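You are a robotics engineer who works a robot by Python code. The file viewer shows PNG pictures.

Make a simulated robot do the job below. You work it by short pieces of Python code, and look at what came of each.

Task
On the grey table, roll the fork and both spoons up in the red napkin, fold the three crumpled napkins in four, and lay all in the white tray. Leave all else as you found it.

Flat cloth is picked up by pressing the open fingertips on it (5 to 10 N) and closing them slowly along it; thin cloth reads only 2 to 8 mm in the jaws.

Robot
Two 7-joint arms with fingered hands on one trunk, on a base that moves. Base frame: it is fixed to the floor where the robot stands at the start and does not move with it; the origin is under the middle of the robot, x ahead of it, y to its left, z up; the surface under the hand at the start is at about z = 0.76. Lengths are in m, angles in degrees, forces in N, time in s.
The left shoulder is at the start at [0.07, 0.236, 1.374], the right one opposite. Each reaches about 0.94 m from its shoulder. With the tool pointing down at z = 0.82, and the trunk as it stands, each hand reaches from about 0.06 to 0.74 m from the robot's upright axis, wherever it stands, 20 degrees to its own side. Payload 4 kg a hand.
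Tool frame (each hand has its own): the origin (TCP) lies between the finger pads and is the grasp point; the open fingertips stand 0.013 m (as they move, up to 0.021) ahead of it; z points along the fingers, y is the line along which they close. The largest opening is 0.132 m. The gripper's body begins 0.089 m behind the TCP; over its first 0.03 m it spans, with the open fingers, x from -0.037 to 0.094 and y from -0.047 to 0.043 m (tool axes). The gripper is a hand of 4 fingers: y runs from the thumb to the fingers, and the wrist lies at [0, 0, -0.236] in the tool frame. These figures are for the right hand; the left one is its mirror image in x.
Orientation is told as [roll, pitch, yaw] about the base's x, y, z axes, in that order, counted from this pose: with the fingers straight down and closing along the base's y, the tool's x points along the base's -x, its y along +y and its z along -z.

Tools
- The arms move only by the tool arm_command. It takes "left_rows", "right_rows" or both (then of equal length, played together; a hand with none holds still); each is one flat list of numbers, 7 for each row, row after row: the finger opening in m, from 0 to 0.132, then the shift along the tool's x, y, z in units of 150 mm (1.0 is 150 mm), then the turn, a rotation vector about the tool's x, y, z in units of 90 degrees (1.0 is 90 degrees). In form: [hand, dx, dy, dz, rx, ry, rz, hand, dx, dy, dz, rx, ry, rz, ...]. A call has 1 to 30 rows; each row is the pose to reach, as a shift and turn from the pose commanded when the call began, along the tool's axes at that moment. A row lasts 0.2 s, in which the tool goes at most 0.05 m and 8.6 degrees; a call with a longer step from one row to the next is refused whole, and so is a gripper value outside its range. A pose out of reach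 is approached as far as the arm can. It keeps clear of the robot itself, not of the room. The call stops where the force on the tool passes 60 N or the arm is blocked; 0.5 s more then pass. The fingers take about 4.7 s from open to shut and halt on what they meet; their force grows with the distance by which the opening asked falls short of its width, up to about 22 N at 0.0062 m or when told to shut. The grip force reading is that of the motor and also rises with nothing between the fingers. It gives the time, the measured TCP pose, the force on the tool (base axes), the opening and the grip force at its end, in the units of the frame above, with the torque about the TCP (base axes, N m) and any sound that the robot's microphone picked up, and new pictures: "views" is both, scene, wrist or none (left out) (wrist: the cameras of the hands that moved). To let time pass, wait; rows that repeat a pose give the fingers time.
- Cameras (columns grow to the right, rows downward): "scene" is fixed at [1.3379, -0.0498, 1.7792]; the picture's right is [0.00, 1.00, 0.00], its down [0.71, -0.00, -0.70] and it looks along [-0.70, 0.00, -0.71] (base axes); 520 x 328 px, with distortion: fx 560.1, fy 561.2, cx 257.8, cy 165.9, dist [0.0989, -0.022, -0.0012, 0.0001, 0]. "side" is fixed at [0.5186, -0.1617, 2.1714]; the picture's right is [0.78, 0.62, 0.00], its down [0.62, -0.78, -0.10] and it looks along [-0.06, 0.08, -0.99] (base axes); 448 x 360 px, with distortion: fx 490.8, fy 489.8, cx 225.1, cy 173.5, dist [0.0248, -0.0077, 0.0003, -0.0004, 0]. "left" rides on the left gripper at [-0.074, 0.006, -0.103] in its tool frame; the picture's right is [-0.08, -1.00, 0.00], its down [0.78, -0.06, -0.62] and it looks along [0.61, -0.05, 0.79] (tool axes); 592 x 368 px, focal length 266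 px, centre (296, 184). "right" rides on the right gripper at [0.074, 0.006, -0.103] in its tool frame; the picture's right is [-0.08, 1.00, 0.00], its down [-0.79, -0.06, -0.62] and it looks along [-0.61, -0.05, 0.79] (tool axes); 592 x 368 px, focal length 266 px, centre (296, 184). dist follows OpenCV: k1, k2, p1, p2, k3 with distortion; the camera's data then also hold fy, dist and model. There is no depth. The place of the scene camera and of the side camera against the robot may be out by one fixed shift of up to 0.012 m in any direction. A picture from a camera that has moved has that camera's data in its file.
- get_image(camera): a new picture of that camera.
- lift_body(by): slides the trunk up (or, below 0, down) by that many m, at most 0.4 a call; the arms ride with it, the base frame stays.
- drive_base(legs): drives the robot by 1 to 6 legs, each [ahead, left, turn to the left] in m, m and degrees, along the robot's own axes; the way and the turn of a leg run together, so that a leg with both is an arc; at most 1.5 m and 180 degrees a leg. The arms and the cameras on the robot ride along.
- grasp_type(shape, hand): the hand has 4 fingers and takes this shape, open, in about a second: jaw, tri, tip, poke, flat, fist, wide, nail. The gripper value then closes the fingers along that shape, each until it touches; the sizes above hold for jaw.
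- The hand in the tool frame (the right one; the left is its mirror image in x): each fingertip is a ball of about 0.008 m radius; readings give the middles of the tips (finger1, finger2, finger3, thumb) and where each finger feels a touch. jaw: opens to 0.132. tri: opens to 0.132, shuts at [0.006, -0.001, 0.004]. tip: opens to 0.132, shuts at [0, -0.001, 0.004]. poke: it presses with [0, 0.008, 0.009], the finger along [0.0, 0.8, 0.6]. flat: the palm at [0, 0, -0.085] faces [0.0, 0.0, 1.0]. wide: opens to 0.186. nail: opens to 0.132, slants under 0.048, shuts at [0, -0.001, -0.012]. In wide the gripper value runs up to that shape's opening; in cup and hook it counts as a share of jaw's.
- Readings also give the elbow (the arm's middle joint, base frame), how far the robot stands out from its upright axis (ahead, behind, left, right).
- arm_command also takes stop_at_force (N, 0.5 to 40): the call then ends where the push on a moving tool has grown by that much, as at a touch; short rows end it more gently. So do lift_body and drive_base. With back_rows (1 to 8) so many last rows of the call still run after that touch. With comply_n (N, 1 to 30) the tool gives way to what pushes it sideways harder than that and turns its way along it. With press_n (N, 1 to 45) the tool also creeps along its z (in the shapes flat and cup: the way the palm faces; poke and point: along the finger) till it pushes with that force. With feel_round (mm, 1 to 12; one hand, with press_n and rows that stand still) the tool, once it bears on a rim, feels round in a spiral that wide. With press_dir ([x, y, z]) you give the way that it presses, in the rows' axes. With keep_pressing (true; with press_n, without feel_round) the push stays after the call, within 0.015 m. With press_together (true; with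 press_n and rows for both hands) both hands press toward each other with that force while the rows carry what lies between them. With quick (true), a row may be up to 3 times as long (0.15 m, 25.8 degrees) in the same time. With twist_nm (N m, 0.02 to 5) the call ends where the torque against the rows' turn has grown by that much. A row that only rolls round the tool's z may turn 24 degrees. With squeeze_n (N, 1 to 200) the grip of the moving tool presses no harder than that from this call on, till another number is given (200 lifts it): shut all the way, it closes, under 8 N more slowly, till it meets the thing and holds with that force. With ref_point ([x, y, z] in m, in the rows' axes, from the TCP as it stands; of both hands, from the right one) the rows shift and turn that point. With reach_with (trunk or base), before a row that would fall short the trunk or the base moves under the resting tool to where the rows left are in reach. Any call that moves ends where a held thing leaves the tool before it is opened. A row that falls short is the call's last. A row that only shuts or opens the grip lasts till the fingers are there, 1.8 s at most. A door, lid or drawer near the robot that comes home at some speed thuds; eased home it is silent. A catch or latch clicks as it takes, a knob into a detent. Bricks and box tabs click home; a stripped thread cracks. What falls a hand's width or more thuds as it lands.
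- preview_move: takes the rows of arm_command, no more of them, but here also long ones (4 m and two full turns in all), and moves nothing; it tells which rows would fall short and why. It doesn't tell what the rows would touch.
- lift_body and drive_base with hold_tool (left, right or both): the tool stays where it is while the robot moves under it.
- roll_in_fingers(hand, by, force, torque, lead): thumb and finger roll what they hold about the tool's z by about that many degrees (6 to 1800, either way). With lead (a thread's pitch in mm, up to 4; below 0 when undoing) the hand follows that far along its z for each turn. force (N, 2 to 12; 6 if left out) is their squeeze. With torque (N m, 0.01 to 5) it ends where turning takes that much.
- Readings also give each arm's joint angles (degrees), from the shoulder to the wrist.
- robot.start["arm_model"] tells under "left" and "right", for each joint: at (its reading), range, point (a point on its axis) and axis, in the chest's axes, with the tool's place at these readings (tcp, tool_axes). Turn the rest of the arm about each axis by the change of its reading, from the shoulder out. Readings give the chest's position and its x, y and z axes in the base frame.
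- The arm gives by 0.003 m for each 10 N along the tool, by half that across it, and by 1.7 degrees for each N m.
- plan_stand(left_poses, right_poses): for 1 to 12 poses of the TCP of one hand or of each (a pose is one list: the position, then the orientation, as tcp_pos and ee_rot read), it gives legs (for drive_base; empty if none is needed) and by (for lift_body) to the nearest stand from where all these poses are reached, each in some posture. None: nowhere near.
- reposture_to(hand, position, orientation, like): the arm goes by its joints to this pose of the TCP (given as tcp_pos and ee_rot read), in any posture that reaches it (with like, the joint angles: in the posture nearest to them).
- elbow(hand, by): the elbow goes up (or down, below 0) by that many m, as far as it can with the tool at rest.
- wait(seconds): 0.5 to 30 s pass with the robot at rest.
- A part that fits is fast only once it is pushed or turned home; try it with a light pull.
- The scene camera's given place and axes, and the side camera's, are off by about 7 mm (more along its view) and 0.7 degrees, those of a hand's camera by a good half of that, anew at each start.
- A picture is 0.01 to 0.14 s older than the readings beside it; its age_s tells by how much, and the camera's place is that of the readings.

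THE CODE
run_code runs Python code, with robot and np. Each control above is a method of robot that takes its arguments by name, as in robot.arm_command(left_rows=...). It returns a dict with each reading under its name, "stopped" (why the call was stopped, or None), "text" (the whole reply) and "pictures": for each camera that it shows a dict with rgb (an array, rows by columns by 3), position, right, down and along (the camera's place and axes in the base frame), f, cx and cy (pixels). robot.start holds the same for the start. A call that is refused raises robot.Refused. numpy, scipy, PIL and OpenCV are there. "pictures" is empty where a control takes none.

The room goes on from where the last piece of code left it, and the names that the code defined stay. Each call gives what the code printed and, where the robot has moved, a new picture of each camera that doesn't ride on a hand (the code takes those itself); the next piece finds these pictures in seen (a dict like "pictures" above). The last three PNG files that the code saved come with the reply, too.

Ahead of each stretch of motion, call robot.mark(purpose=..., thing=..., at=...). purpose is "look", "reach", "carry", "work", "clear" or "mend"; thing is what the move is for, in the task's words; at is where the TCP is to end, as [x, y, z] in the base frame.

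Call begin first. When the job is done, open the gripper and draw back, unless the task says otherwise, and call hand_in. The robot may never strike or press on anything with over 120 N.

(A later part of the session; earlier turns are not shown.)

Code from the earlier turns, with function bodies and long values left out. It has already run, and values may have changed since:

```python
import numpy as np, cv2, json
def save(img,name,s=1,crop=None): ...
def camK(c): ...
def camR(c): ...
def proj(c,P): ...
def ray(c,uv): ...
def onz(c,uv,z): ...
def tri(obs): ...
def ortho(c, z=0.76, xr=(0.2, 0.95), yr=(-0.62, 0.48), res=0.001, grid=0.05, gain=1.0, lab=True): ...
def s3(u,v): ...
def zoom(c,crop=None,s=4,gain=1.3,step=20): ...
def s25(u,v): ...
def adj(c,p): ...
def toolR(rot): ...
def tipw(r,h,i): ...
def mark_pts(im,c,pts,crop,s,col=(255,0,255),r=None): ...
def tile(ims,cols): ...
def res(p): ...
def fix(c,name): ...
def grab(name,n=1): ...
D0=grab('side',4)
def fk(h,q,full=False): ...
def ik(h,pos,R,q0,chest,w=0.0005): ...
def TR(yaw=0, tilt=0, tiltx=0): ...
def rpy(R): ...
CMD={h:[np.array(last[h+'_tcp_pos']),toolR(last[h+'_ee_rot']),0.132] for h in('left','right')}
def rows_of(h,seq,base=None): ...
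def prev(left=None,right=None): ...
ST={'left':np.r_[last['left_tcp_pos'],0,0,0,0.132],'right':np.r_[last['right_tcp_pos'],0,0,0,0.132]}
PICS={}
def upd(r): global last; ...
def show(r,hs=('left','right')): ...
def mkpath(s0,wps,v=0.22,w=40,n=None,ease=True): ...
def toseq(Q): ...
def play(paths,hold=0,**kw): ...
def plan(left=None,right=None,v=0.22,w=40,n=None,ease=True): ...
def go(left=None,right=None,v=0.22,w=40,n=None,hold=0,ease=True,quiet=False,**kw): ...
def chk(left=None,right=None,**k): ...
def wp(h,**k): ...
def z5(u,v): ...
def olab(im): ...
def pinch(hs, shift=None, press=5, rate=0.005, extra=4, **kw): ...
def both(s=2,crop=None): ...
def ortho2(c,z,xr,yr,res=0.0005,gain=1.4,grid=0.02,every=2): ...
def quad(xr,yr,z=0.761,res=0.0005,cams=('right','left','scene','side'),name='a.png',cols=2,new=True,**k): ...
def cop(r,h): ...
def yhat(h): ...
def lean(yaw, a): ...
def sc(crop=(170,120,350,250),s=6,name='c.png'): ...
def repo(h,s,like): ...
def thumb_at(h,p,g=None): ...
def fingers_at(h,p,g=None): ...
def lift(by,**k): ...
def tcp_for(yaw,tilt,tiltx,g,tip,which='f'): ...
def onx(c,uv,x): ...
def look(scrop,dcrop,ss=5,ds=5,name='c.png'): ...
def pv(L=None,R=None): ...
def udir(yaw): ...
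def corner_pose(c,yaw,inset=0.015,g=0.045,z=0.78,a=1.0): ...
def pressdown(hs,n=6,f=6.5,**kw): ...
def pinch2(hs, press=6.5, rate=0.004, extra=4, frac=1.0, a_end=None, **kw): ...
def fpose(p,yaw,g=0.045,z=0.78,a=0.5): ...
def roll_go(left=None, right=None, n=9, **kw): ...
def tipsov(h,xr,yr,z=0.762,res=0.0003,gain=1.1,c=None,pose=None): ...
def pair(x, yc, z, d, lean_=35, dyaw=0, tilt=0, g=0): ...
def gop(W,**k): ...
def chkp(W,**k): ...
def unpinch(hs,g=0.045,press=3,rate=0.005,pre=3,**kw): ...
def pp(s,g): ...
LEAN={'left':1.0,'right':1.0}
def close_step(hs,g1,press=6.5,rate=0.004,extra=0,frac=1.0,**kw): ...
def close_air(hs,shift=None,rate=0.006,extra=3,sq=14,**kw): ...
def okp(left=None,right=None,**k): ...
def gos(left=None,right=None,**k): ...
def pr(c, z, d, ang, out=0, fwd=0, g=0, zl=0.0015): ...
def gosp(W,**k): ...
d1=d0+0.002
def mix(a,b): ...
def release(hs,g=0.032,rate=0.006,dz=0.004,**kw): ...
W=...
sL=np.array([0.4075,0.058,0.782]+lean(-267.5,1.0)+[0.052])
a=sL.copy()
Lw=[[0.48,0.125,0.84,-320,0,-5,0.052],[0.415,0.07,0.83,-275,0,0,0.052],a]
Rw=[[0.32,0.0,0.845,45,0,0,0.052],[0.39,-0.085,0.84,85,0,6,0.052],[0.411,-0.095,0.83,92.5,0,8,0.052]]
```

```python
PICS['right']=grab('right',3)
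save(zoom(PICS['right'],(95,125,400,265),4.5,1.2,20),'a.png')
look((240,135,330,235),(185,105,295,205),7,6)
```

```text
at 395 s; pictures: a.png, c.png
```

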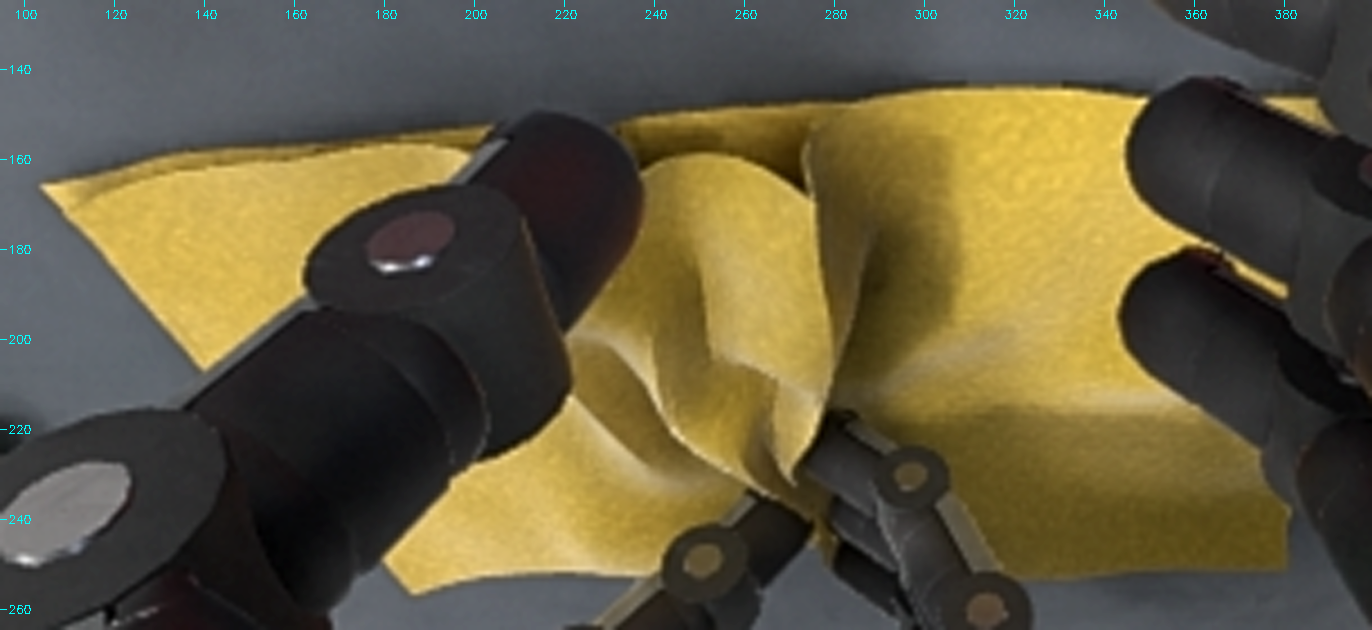

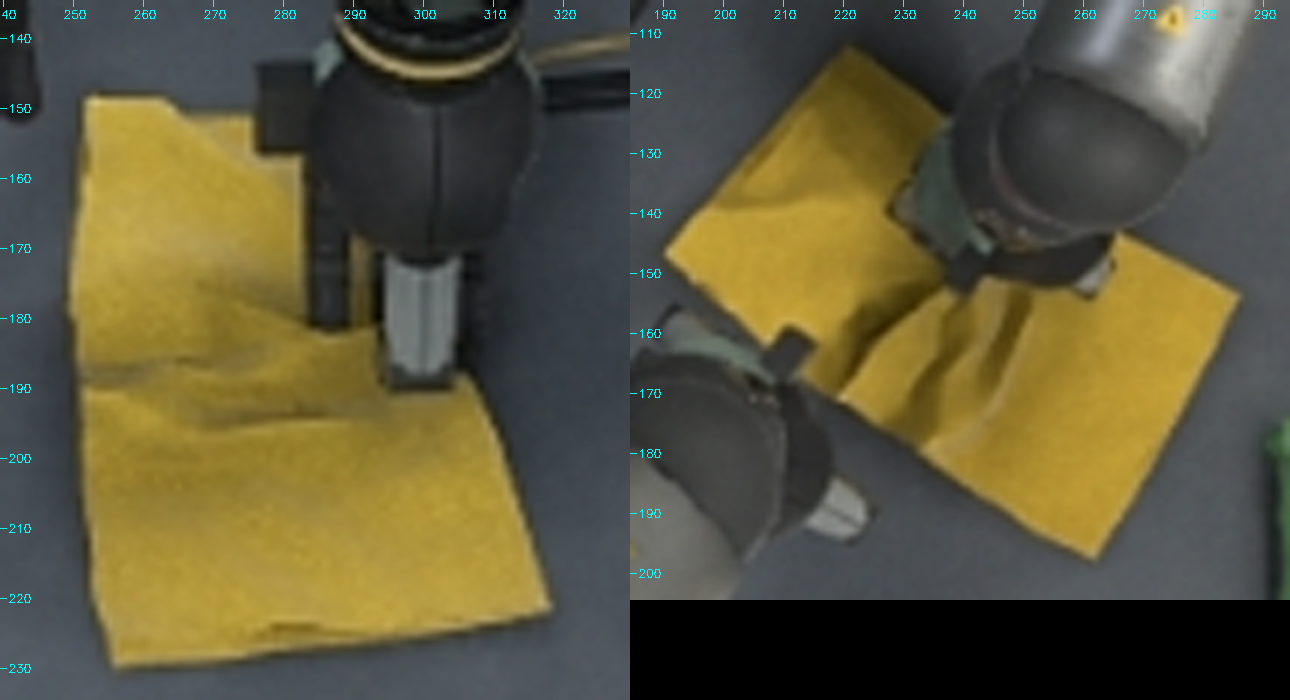

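```python
PICS['side']=grab('side',8); PICS['scene']=grab('scene',8); PICS['left']=grab('left',3)
quad((0.26,0.58),(-0.10,0.12),0.763,0.0005,name='a.png',gain=1.3,new=False,cols=2)
save(zoom(PICS['left'],(20,70,260,300),4,1.3,20),'b.png')
```

```text
at 395 s; pictures: a.png, b.png
```

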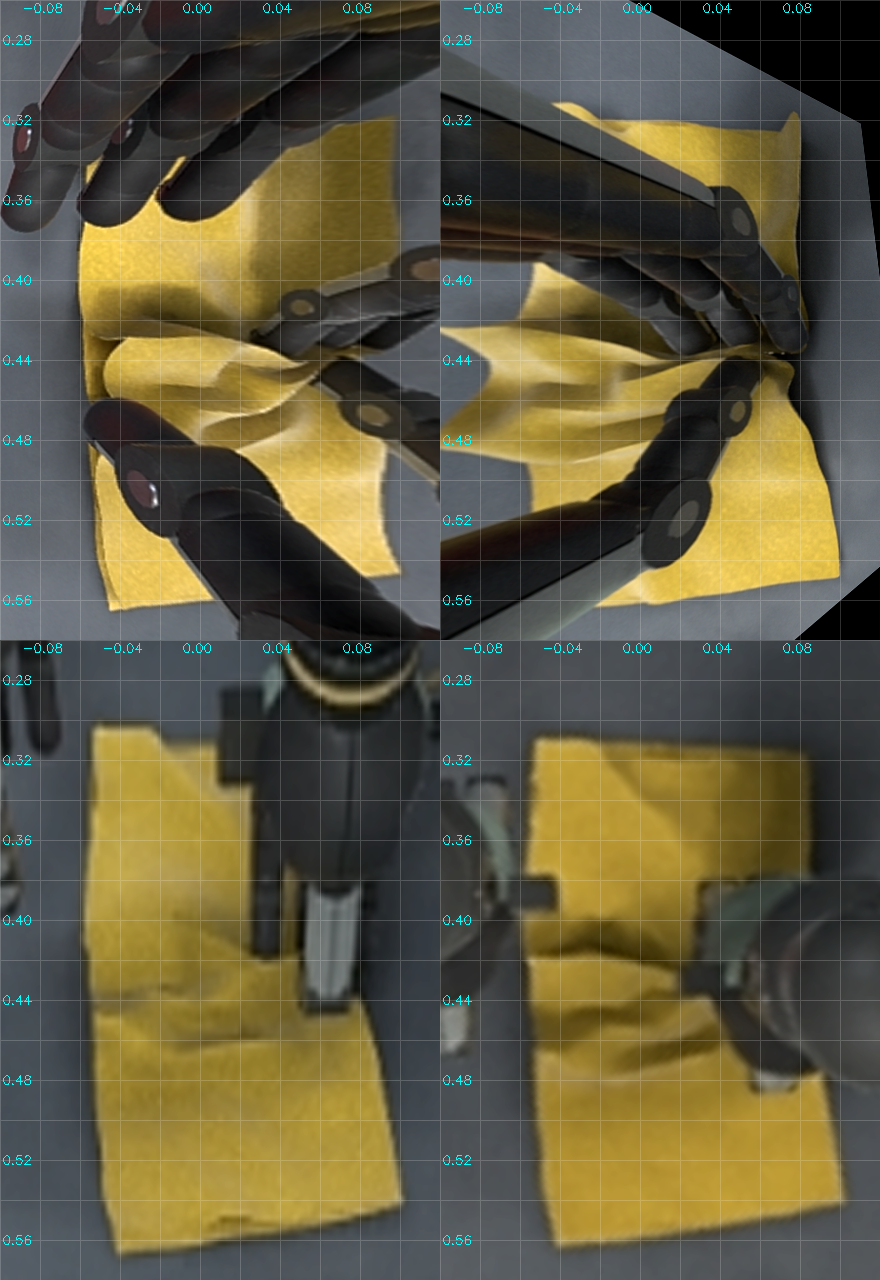

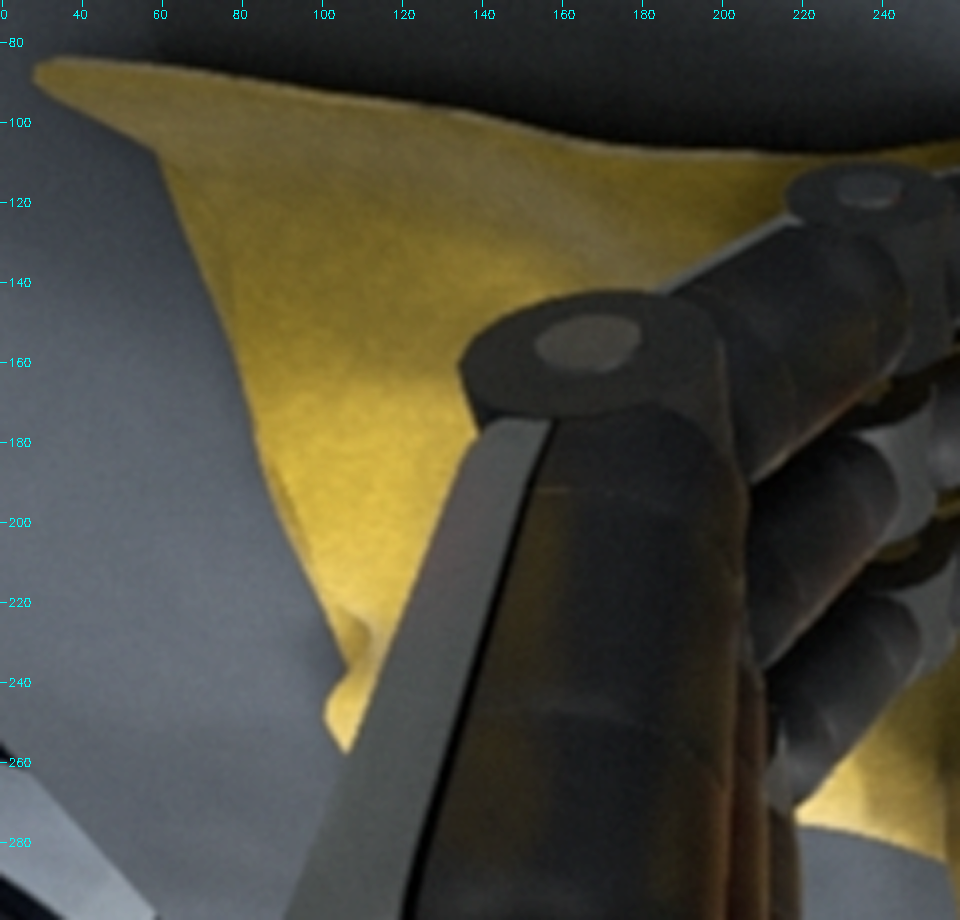

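```python
robot.mark(purpose='reach',thing='yellow napkin',at=[0.438,-0.03,0.79])
Lw=[wp('left',dz=0.012,tilt=0,tiltx=-5),wp('left',z=0.805,tilt=0,tiltx=-18)]
Rw=[[0.435,-0.075,0.825,92.5,0,6,0.07]]
r=gos(Lw,Rw,v=0.06,views='wrist')
PICS['right']=grab('right',2)
both()
look((240,135,330,235),(185,105,295,205),7,6)
```

```text
t 397.2 stopped: None
  left [0.437, 0.0566, 0.8016] [0.9, 17.8, 92.4] F [0.0, -1.0, 0.3] w 0.0069 gf 11.8 q [79.7, 33.0, -112.3, 106.9, -48.2, -10.1, -19.7]
  right [0.4348, -0.0749, 0.8252] [-0.4, -6.4, 92.3] F [-0.3, 0.7, 0.2] w 0.0694 gf 0.1 q [94.1, 22.4, -124.9, 109.6, -50.6, -6.6, -9.1]
   {"left joints allow a turn about the tool's z of": [160.0, -200.0], "right joints allow a turn about the tool's z of": [190.0, -170.0]}
at 397 s; pictures: scene, side, a.png, c.png
```

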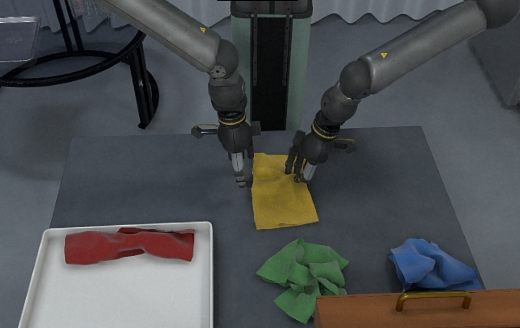

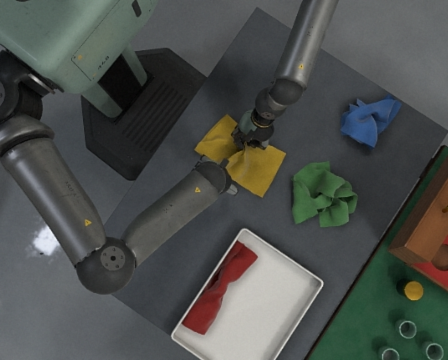

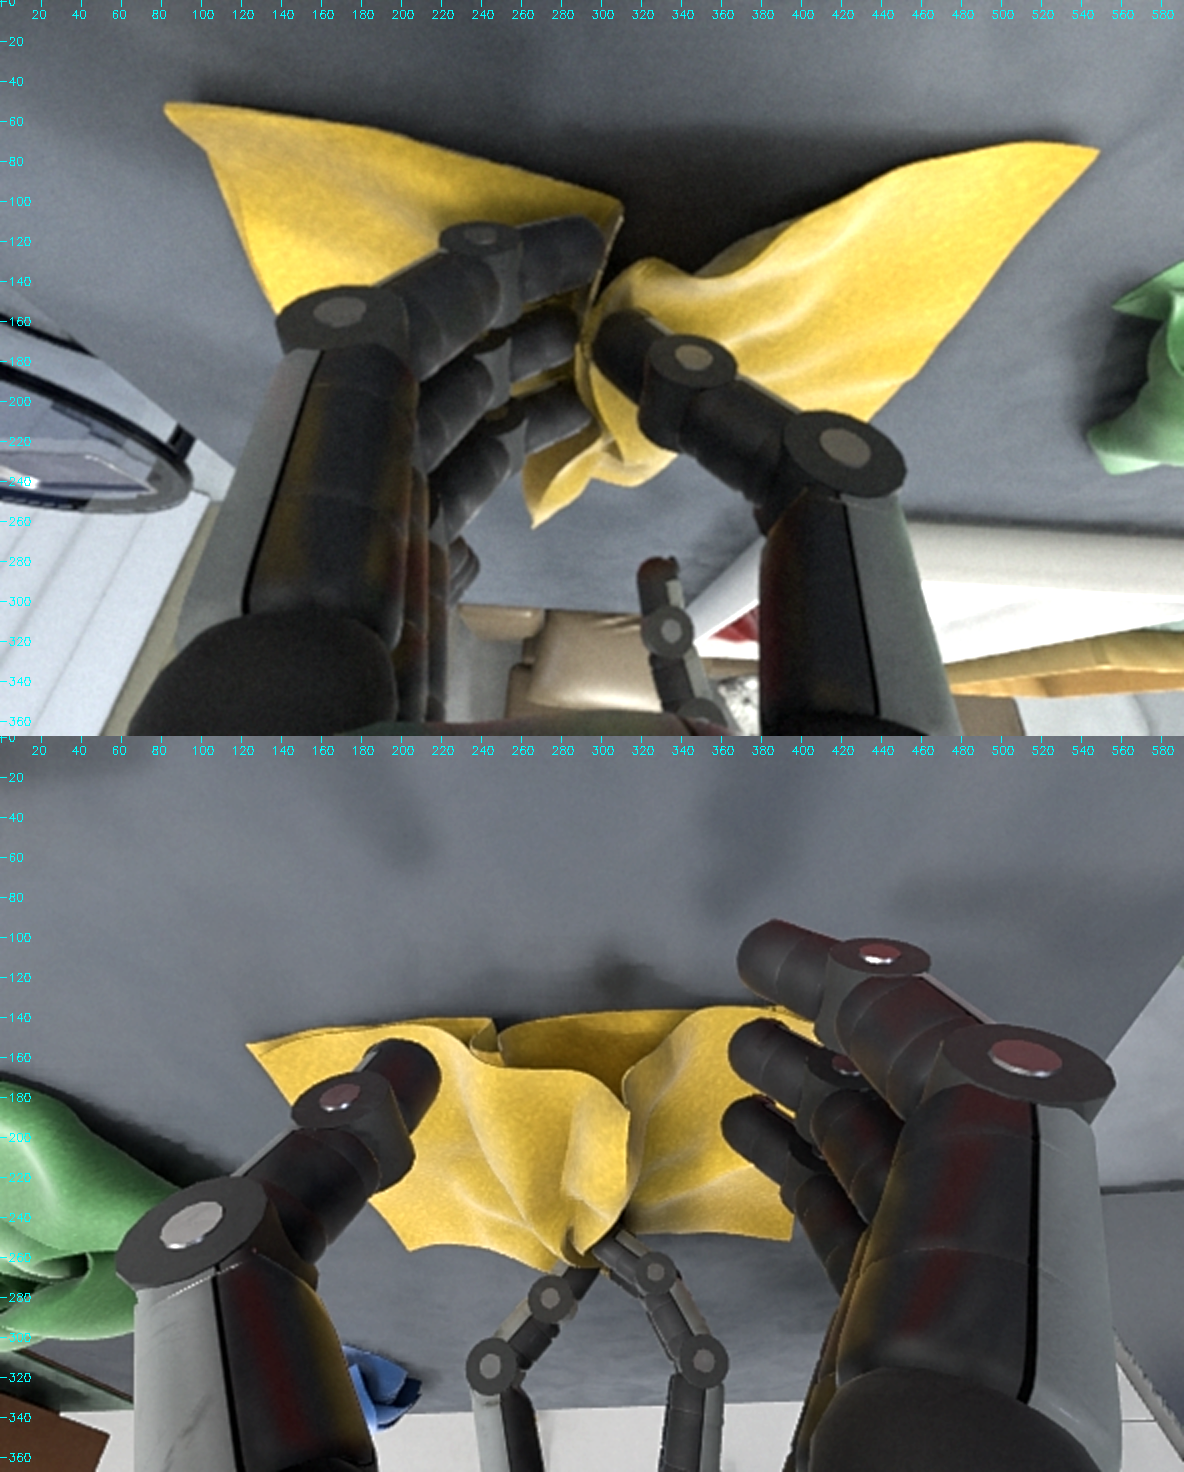

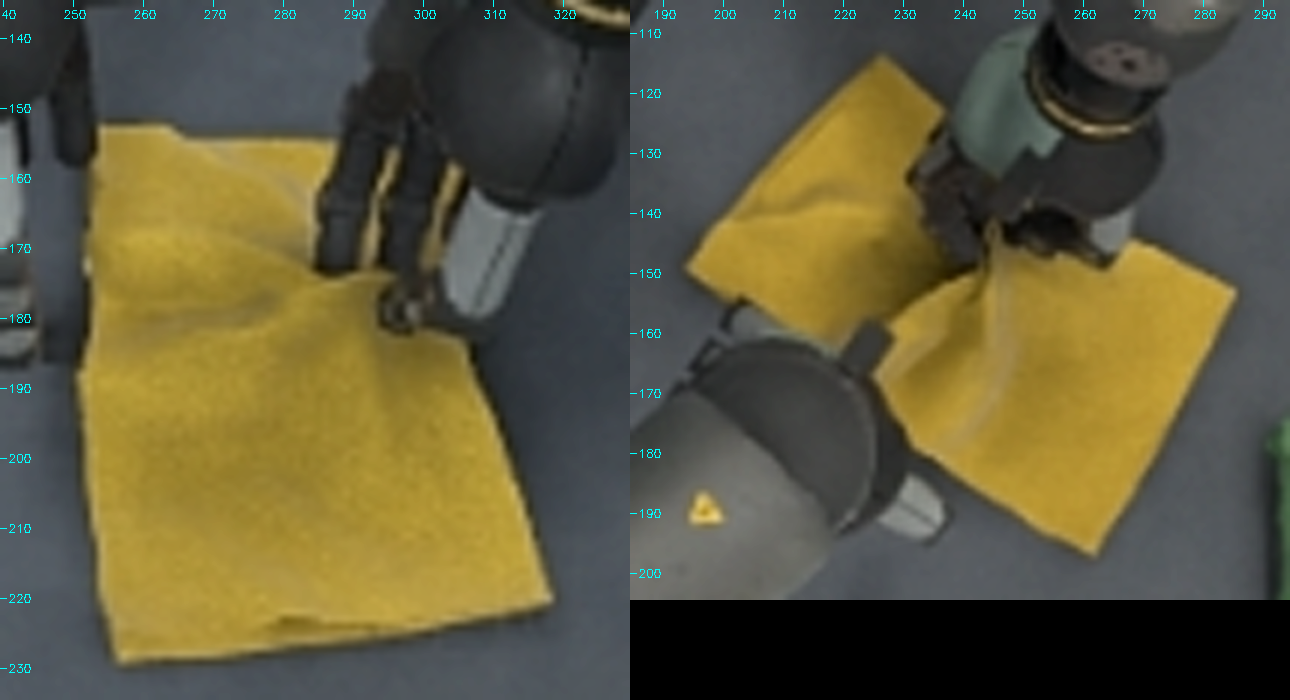

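```python
c=PICS['right']
print(onz(c,[(245,141),(249,150),(122,154),(345,137),(205,144),(395,137)],0.762))
print(tri([(c,(313,188)),(PICS['left'],(266,263))]))
sR=np.array([0.45,-0.022,0.780]+lean(92.5,0.5)+[0.075])
save(tile([tipsov('right',(0.30,0.58),(-0.08,0.11),pose=sR,res=0.0004),tipsov('right',(0.30,0.58),(-0.08,0.11),pose=sR,res=0.0004,c=PICS['side'],gain=1.4)],2),'a.png')
save(zoom(c,(180,120,400,270),6,1.2,20),'b.png')
```

```text
[[ 0.47164164 -0.05090962  0.762     ]
 [ 0.47009031 -0.04285051  0.762     ]
 [ 0.56496344 -0.04296847  0.762     ]
 [ 0.40066919 -0.05146771  0.762     ]
 [ 0.50085026 -0.04947045  0.762     ]
 [ 0.36544076 -0.05005259  0.762     ]]
(array([ 0.42543501, -0.05170146,  0.81178351]), [0.0001058858199890491, 0.00010588581998904957])
at 397 s; pictures: a.png, b.png
```

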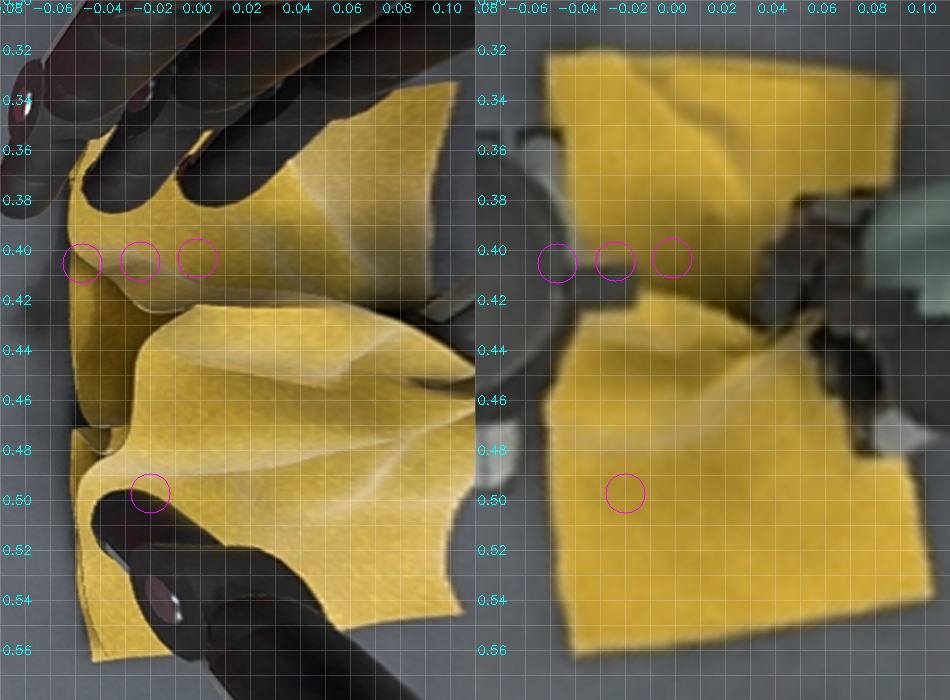

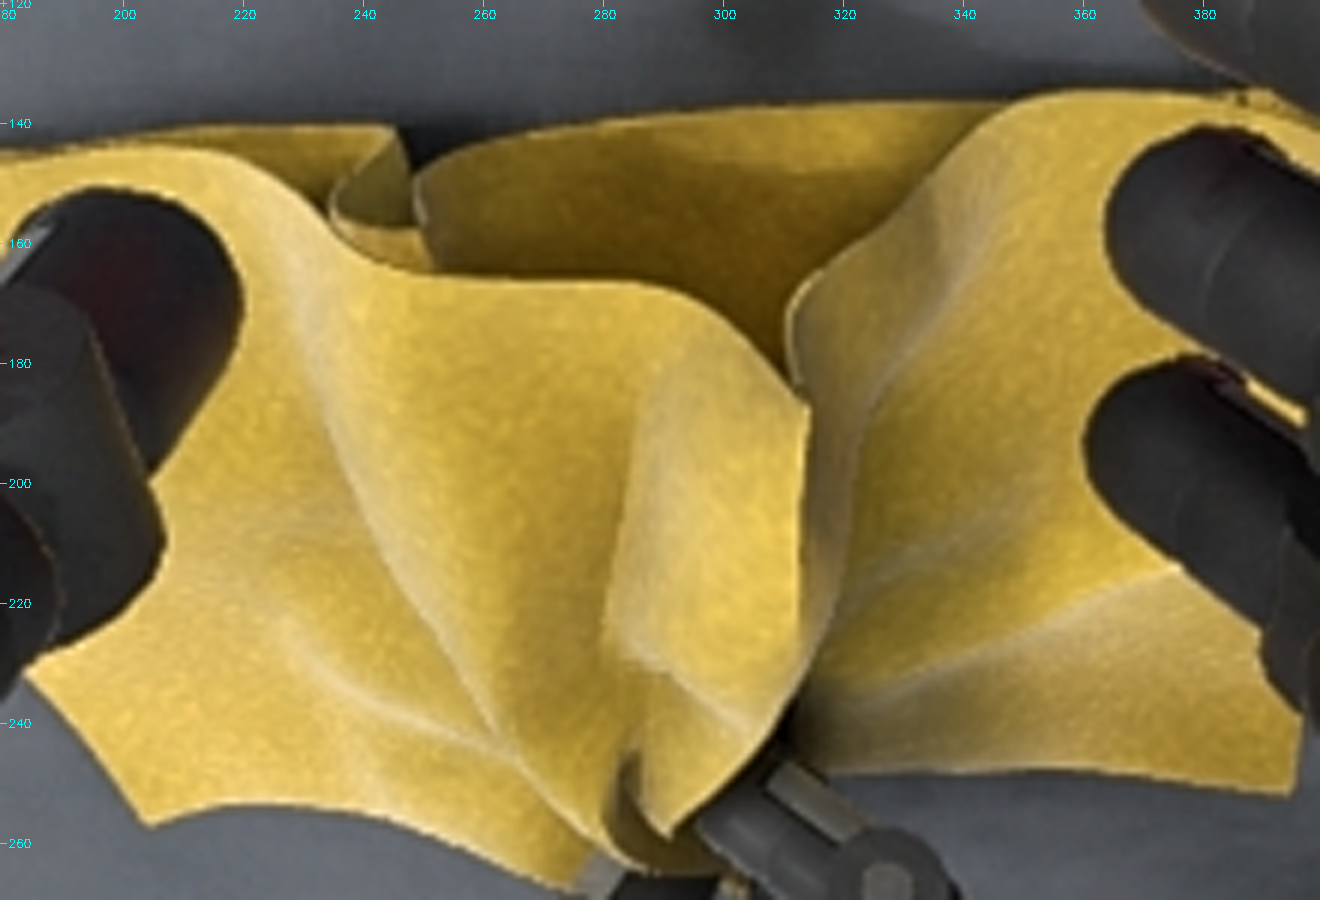

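```python
LEAN['right']=0.5
sR=np.array([0.450,-0.024,0.780]+lean(92.5,0.5)+[0.066]); a=sR.copy(); a[2]=0.812; a[1]=-0.03
r=gos(None,[a,sR],v=0.08,quiet=True)
r=pressdown(['right'],6,7,views='wrist')
save(zoom(PICS['right'],None,2),'b.png')
r=close_step(['right'],0.0,press=7,extra=4,frac=-0.3,views='wrist')
PICS['left']=grab('left',1)
both()
```

```text
t 400.7 stopped: None
  right [0.4507, -0.0239, 0.7737] [0.2, -0.3, 92.7] F [-0.6, -0.1, 6.6] w 0.0654 gf 0.2 q [87.9, 6.6, -126.0, 93.0, -53.6, -3.8, -6.9]
   {'left_mean force': [-0.11, -1.24, 0.21], 'right_mean force': [-0.46, 0.11, 4.87], "right joints allow a turn about the tool's z of": [190.0, -170.0]}
right z 0.7731 w 0.0066 gf 12.4 F [1.3 0.9 7.7] Fy_tool -1.3 cop [0.021 0.   ] touch [] tipz [0.0031, 0.0044, 0.0036, 0.001]
None []
at 407 s; pictures: scene, side, b.png, a.png
```

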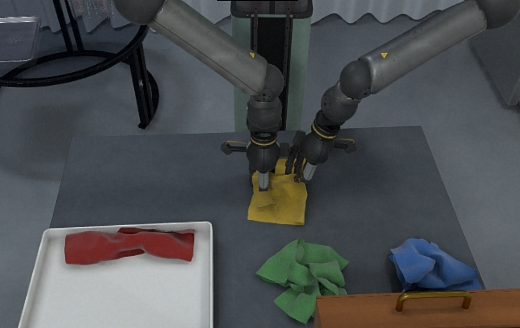

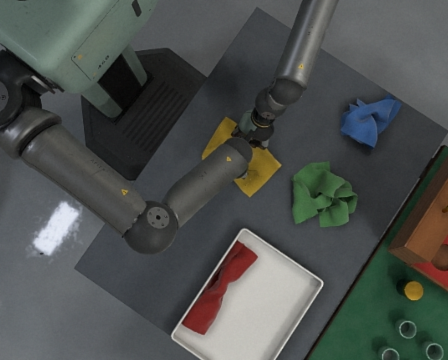

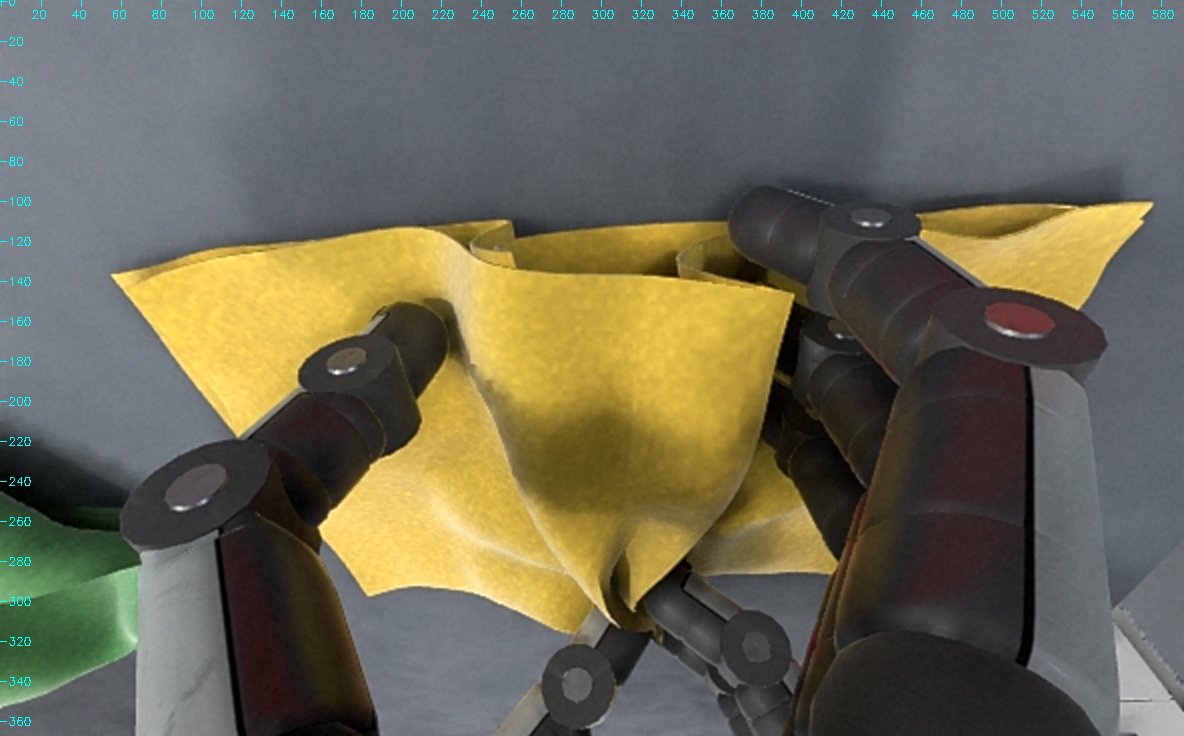

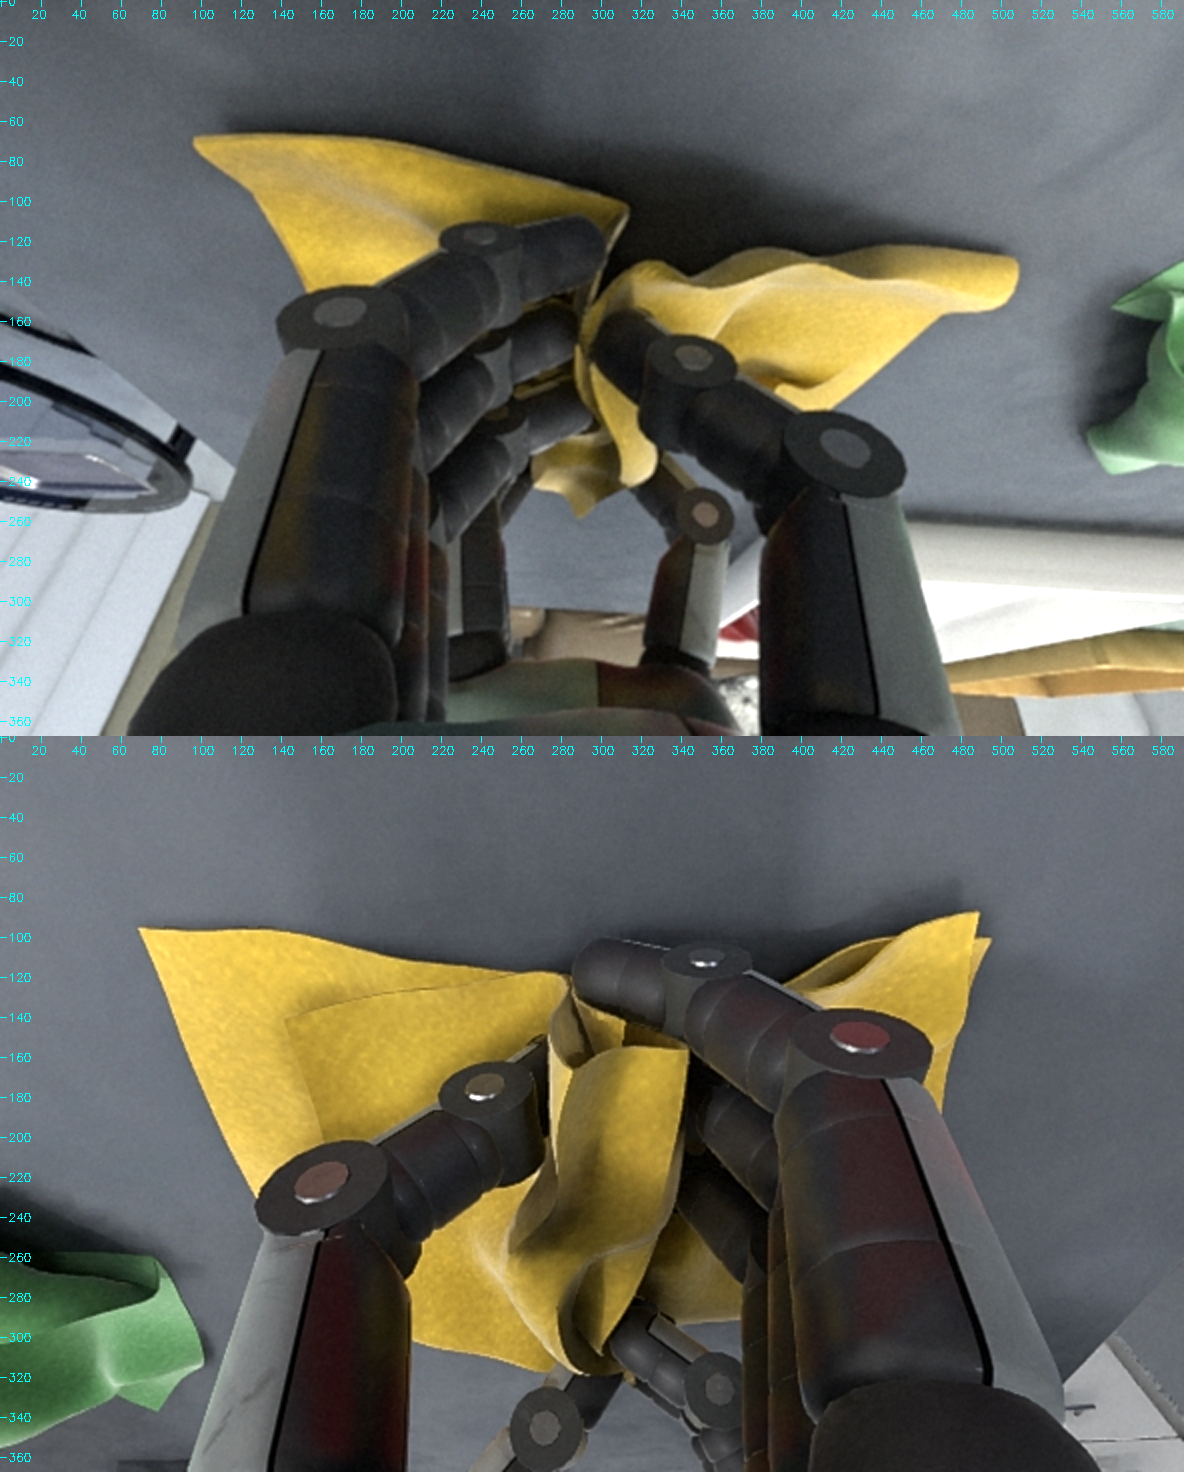

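```python
robot.mark(purpose='work',thing='yellow napkin',at=[0.44,0.016,0.93])
print(CMD['right'][0],CMD['left'][0])
Lw=[wp('left',dz=0.03,tiltx=-17),[0.438,0.057,0.935,-267.5,0,-12,0]]
Rw=[wp('right',dz=0.03,tilt=0,tiltx=2),[0.441,-0.026,0.908,92.5,0,8,0]]
r=gos(Lw,Rw,v=0.1,hold=3,views='wrist')
both()
sc((225,100,335,215),8)
```

```text
[ 0.4415 -0.0244  0.7731] [0.4368 0.0569 0.8017]
t 410.1 stopped: None
  left [0.4376, 0.057, 0.9347] [0.4, 12.3, 92.5] F [-0.1, -1.9, 0.2] w 0.007 gf 12.0 q [95.0, 31.9, -105.3, 117.5, -64.5, -1.3, -3.0]
  right [0.4409, -0.0268, 0.9049] [0.0, -8.0, 92.5] F [-0.3, 1.2, 0.1] w 0.0051 gf 12.1 q [100.6, 19.3, -117.1, 111.6, -56.6, 1.0, -2.2]
   {'left_mean force': [-0.21, -1.7, 0.2], 'right_mean force': [-0.14, 1.1, 0.15], "left joints allow a turn about the tool's z of": [180.0, -180.0], "right joints allow a turn about the tool's z of": [180.0, -180.0]}
at 411 s; pictures: scene, side, a.png, c.png
```

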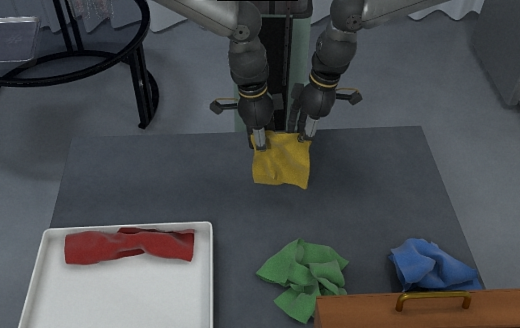

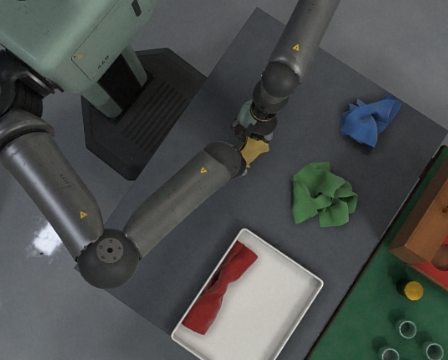

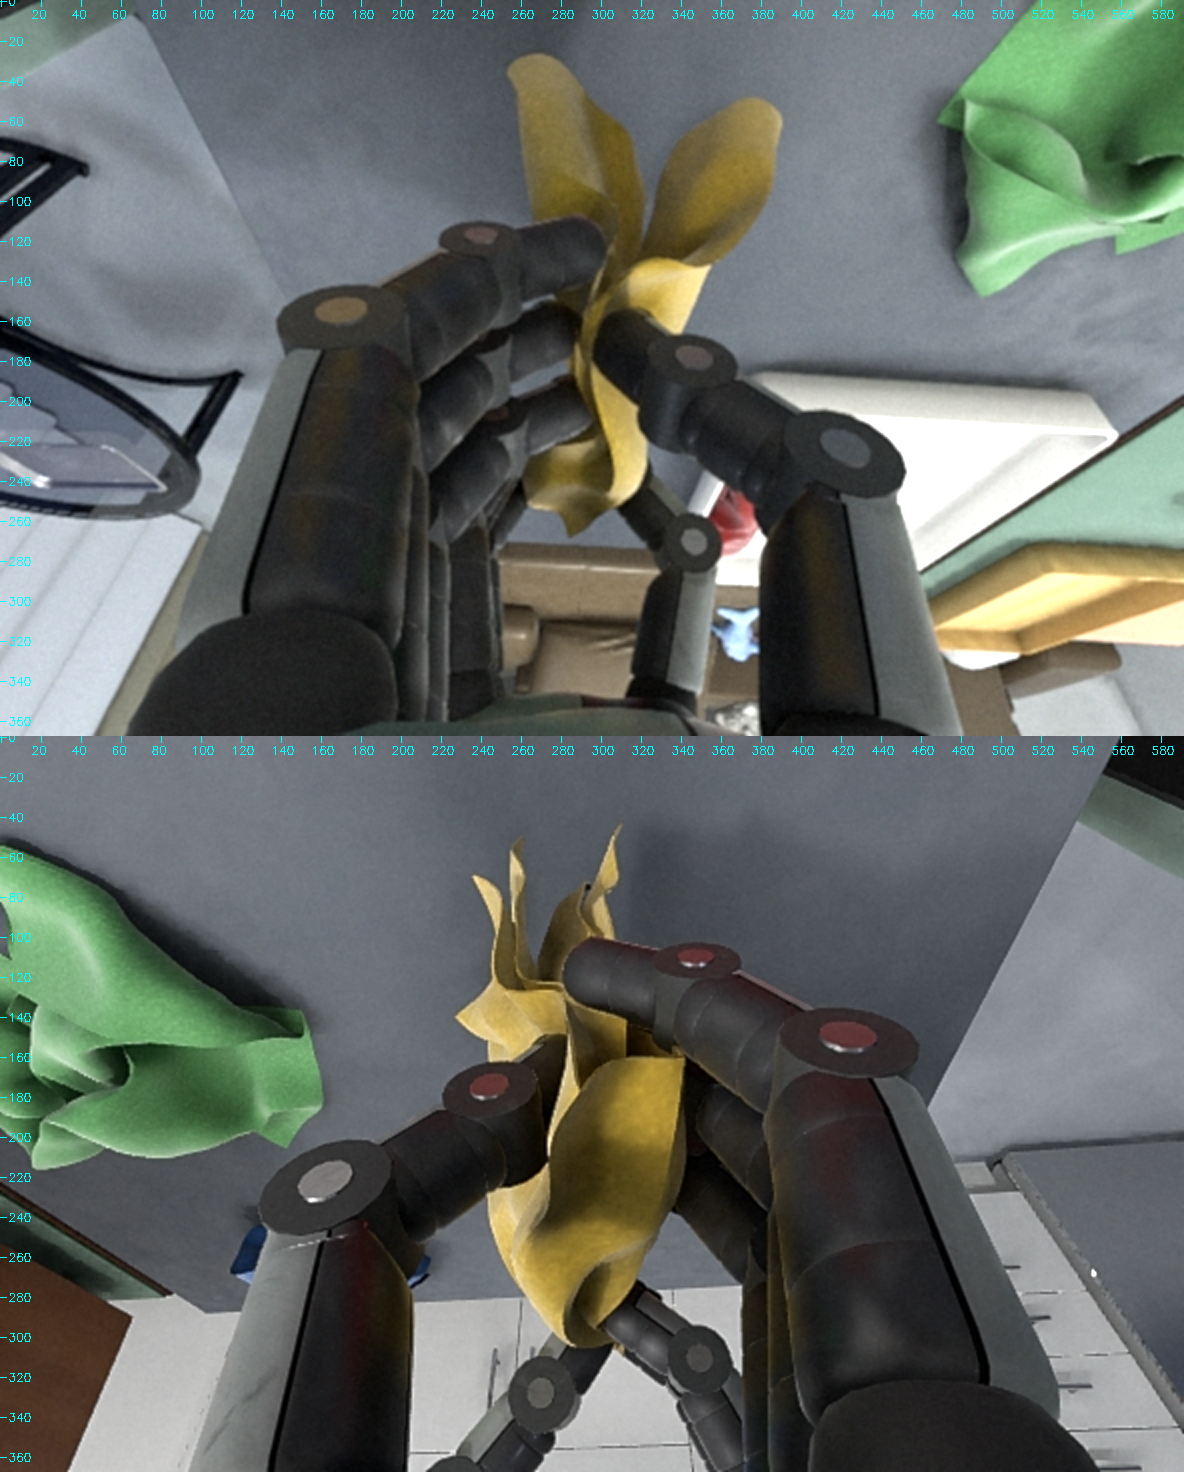

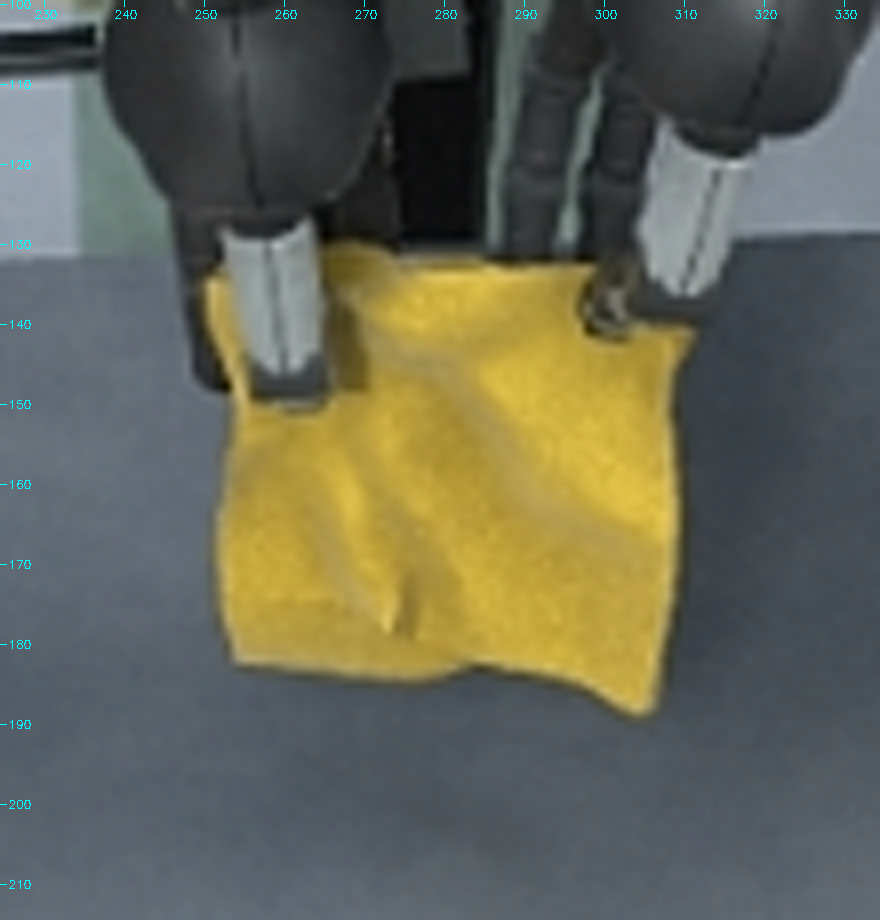

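```python
save(zoom(D0,(60,20,230,200),6,1.8,10),'a.png')
for z in (0.1,0.2,0.3):
    print(z,onz(D0,[(132,180),(86,140),(82,98),(166,48),(205,77),(136,51)],z)[:,:2].round(3).tolist())
def rp(s): return [float(x) for x in s[:3]]+[float(x) for x in rpy(TR(*s[3:6]))]
for yc in (-0.385,-0.225):
    W=[pr((0.825,yc),0.92,0.083,93.3,10,20),pr((0.76,yc-0.004),0.84,0.083,93.3,10,22),pr((0.70,yc-0.007),0.79,0.083,93.3,10,25)]
    r=robot.plan_stand(left_poses=[rp(w[0]) for w in W],right_poses=[rp(w[1]) for w in W]); print(r['text'])
```

```text
0.1 [[0.104, -0.264], [-0.157, -0.25], [-0.286, -0.12], [-0.14, 0.274], [0.072, 0.277], [-0.234, 0.184]]
0.2 [[0.124, -0.259], [-0.124, -0.246], [-0.247, -0.122], [-0.108, 0.253], [0.094, 0.256], [-0.198, 0.168]]
0.3 [[0.145, -0.254], [-0.092, -0.241], [-0.208, -0.123], [-0.076, 0.233], [0.116, 0.235], [-0.161, 0.151]]
legs: [[0.15, -0.15, 0.0], [0.0, 0.0, -30.0]]
by: -0.2
legs: [[0.225, -0.15, 0.0], [0.0, 0.0, -15.0]]
by: 0.0
at 411 s; pictures: scene, side, a.png
```

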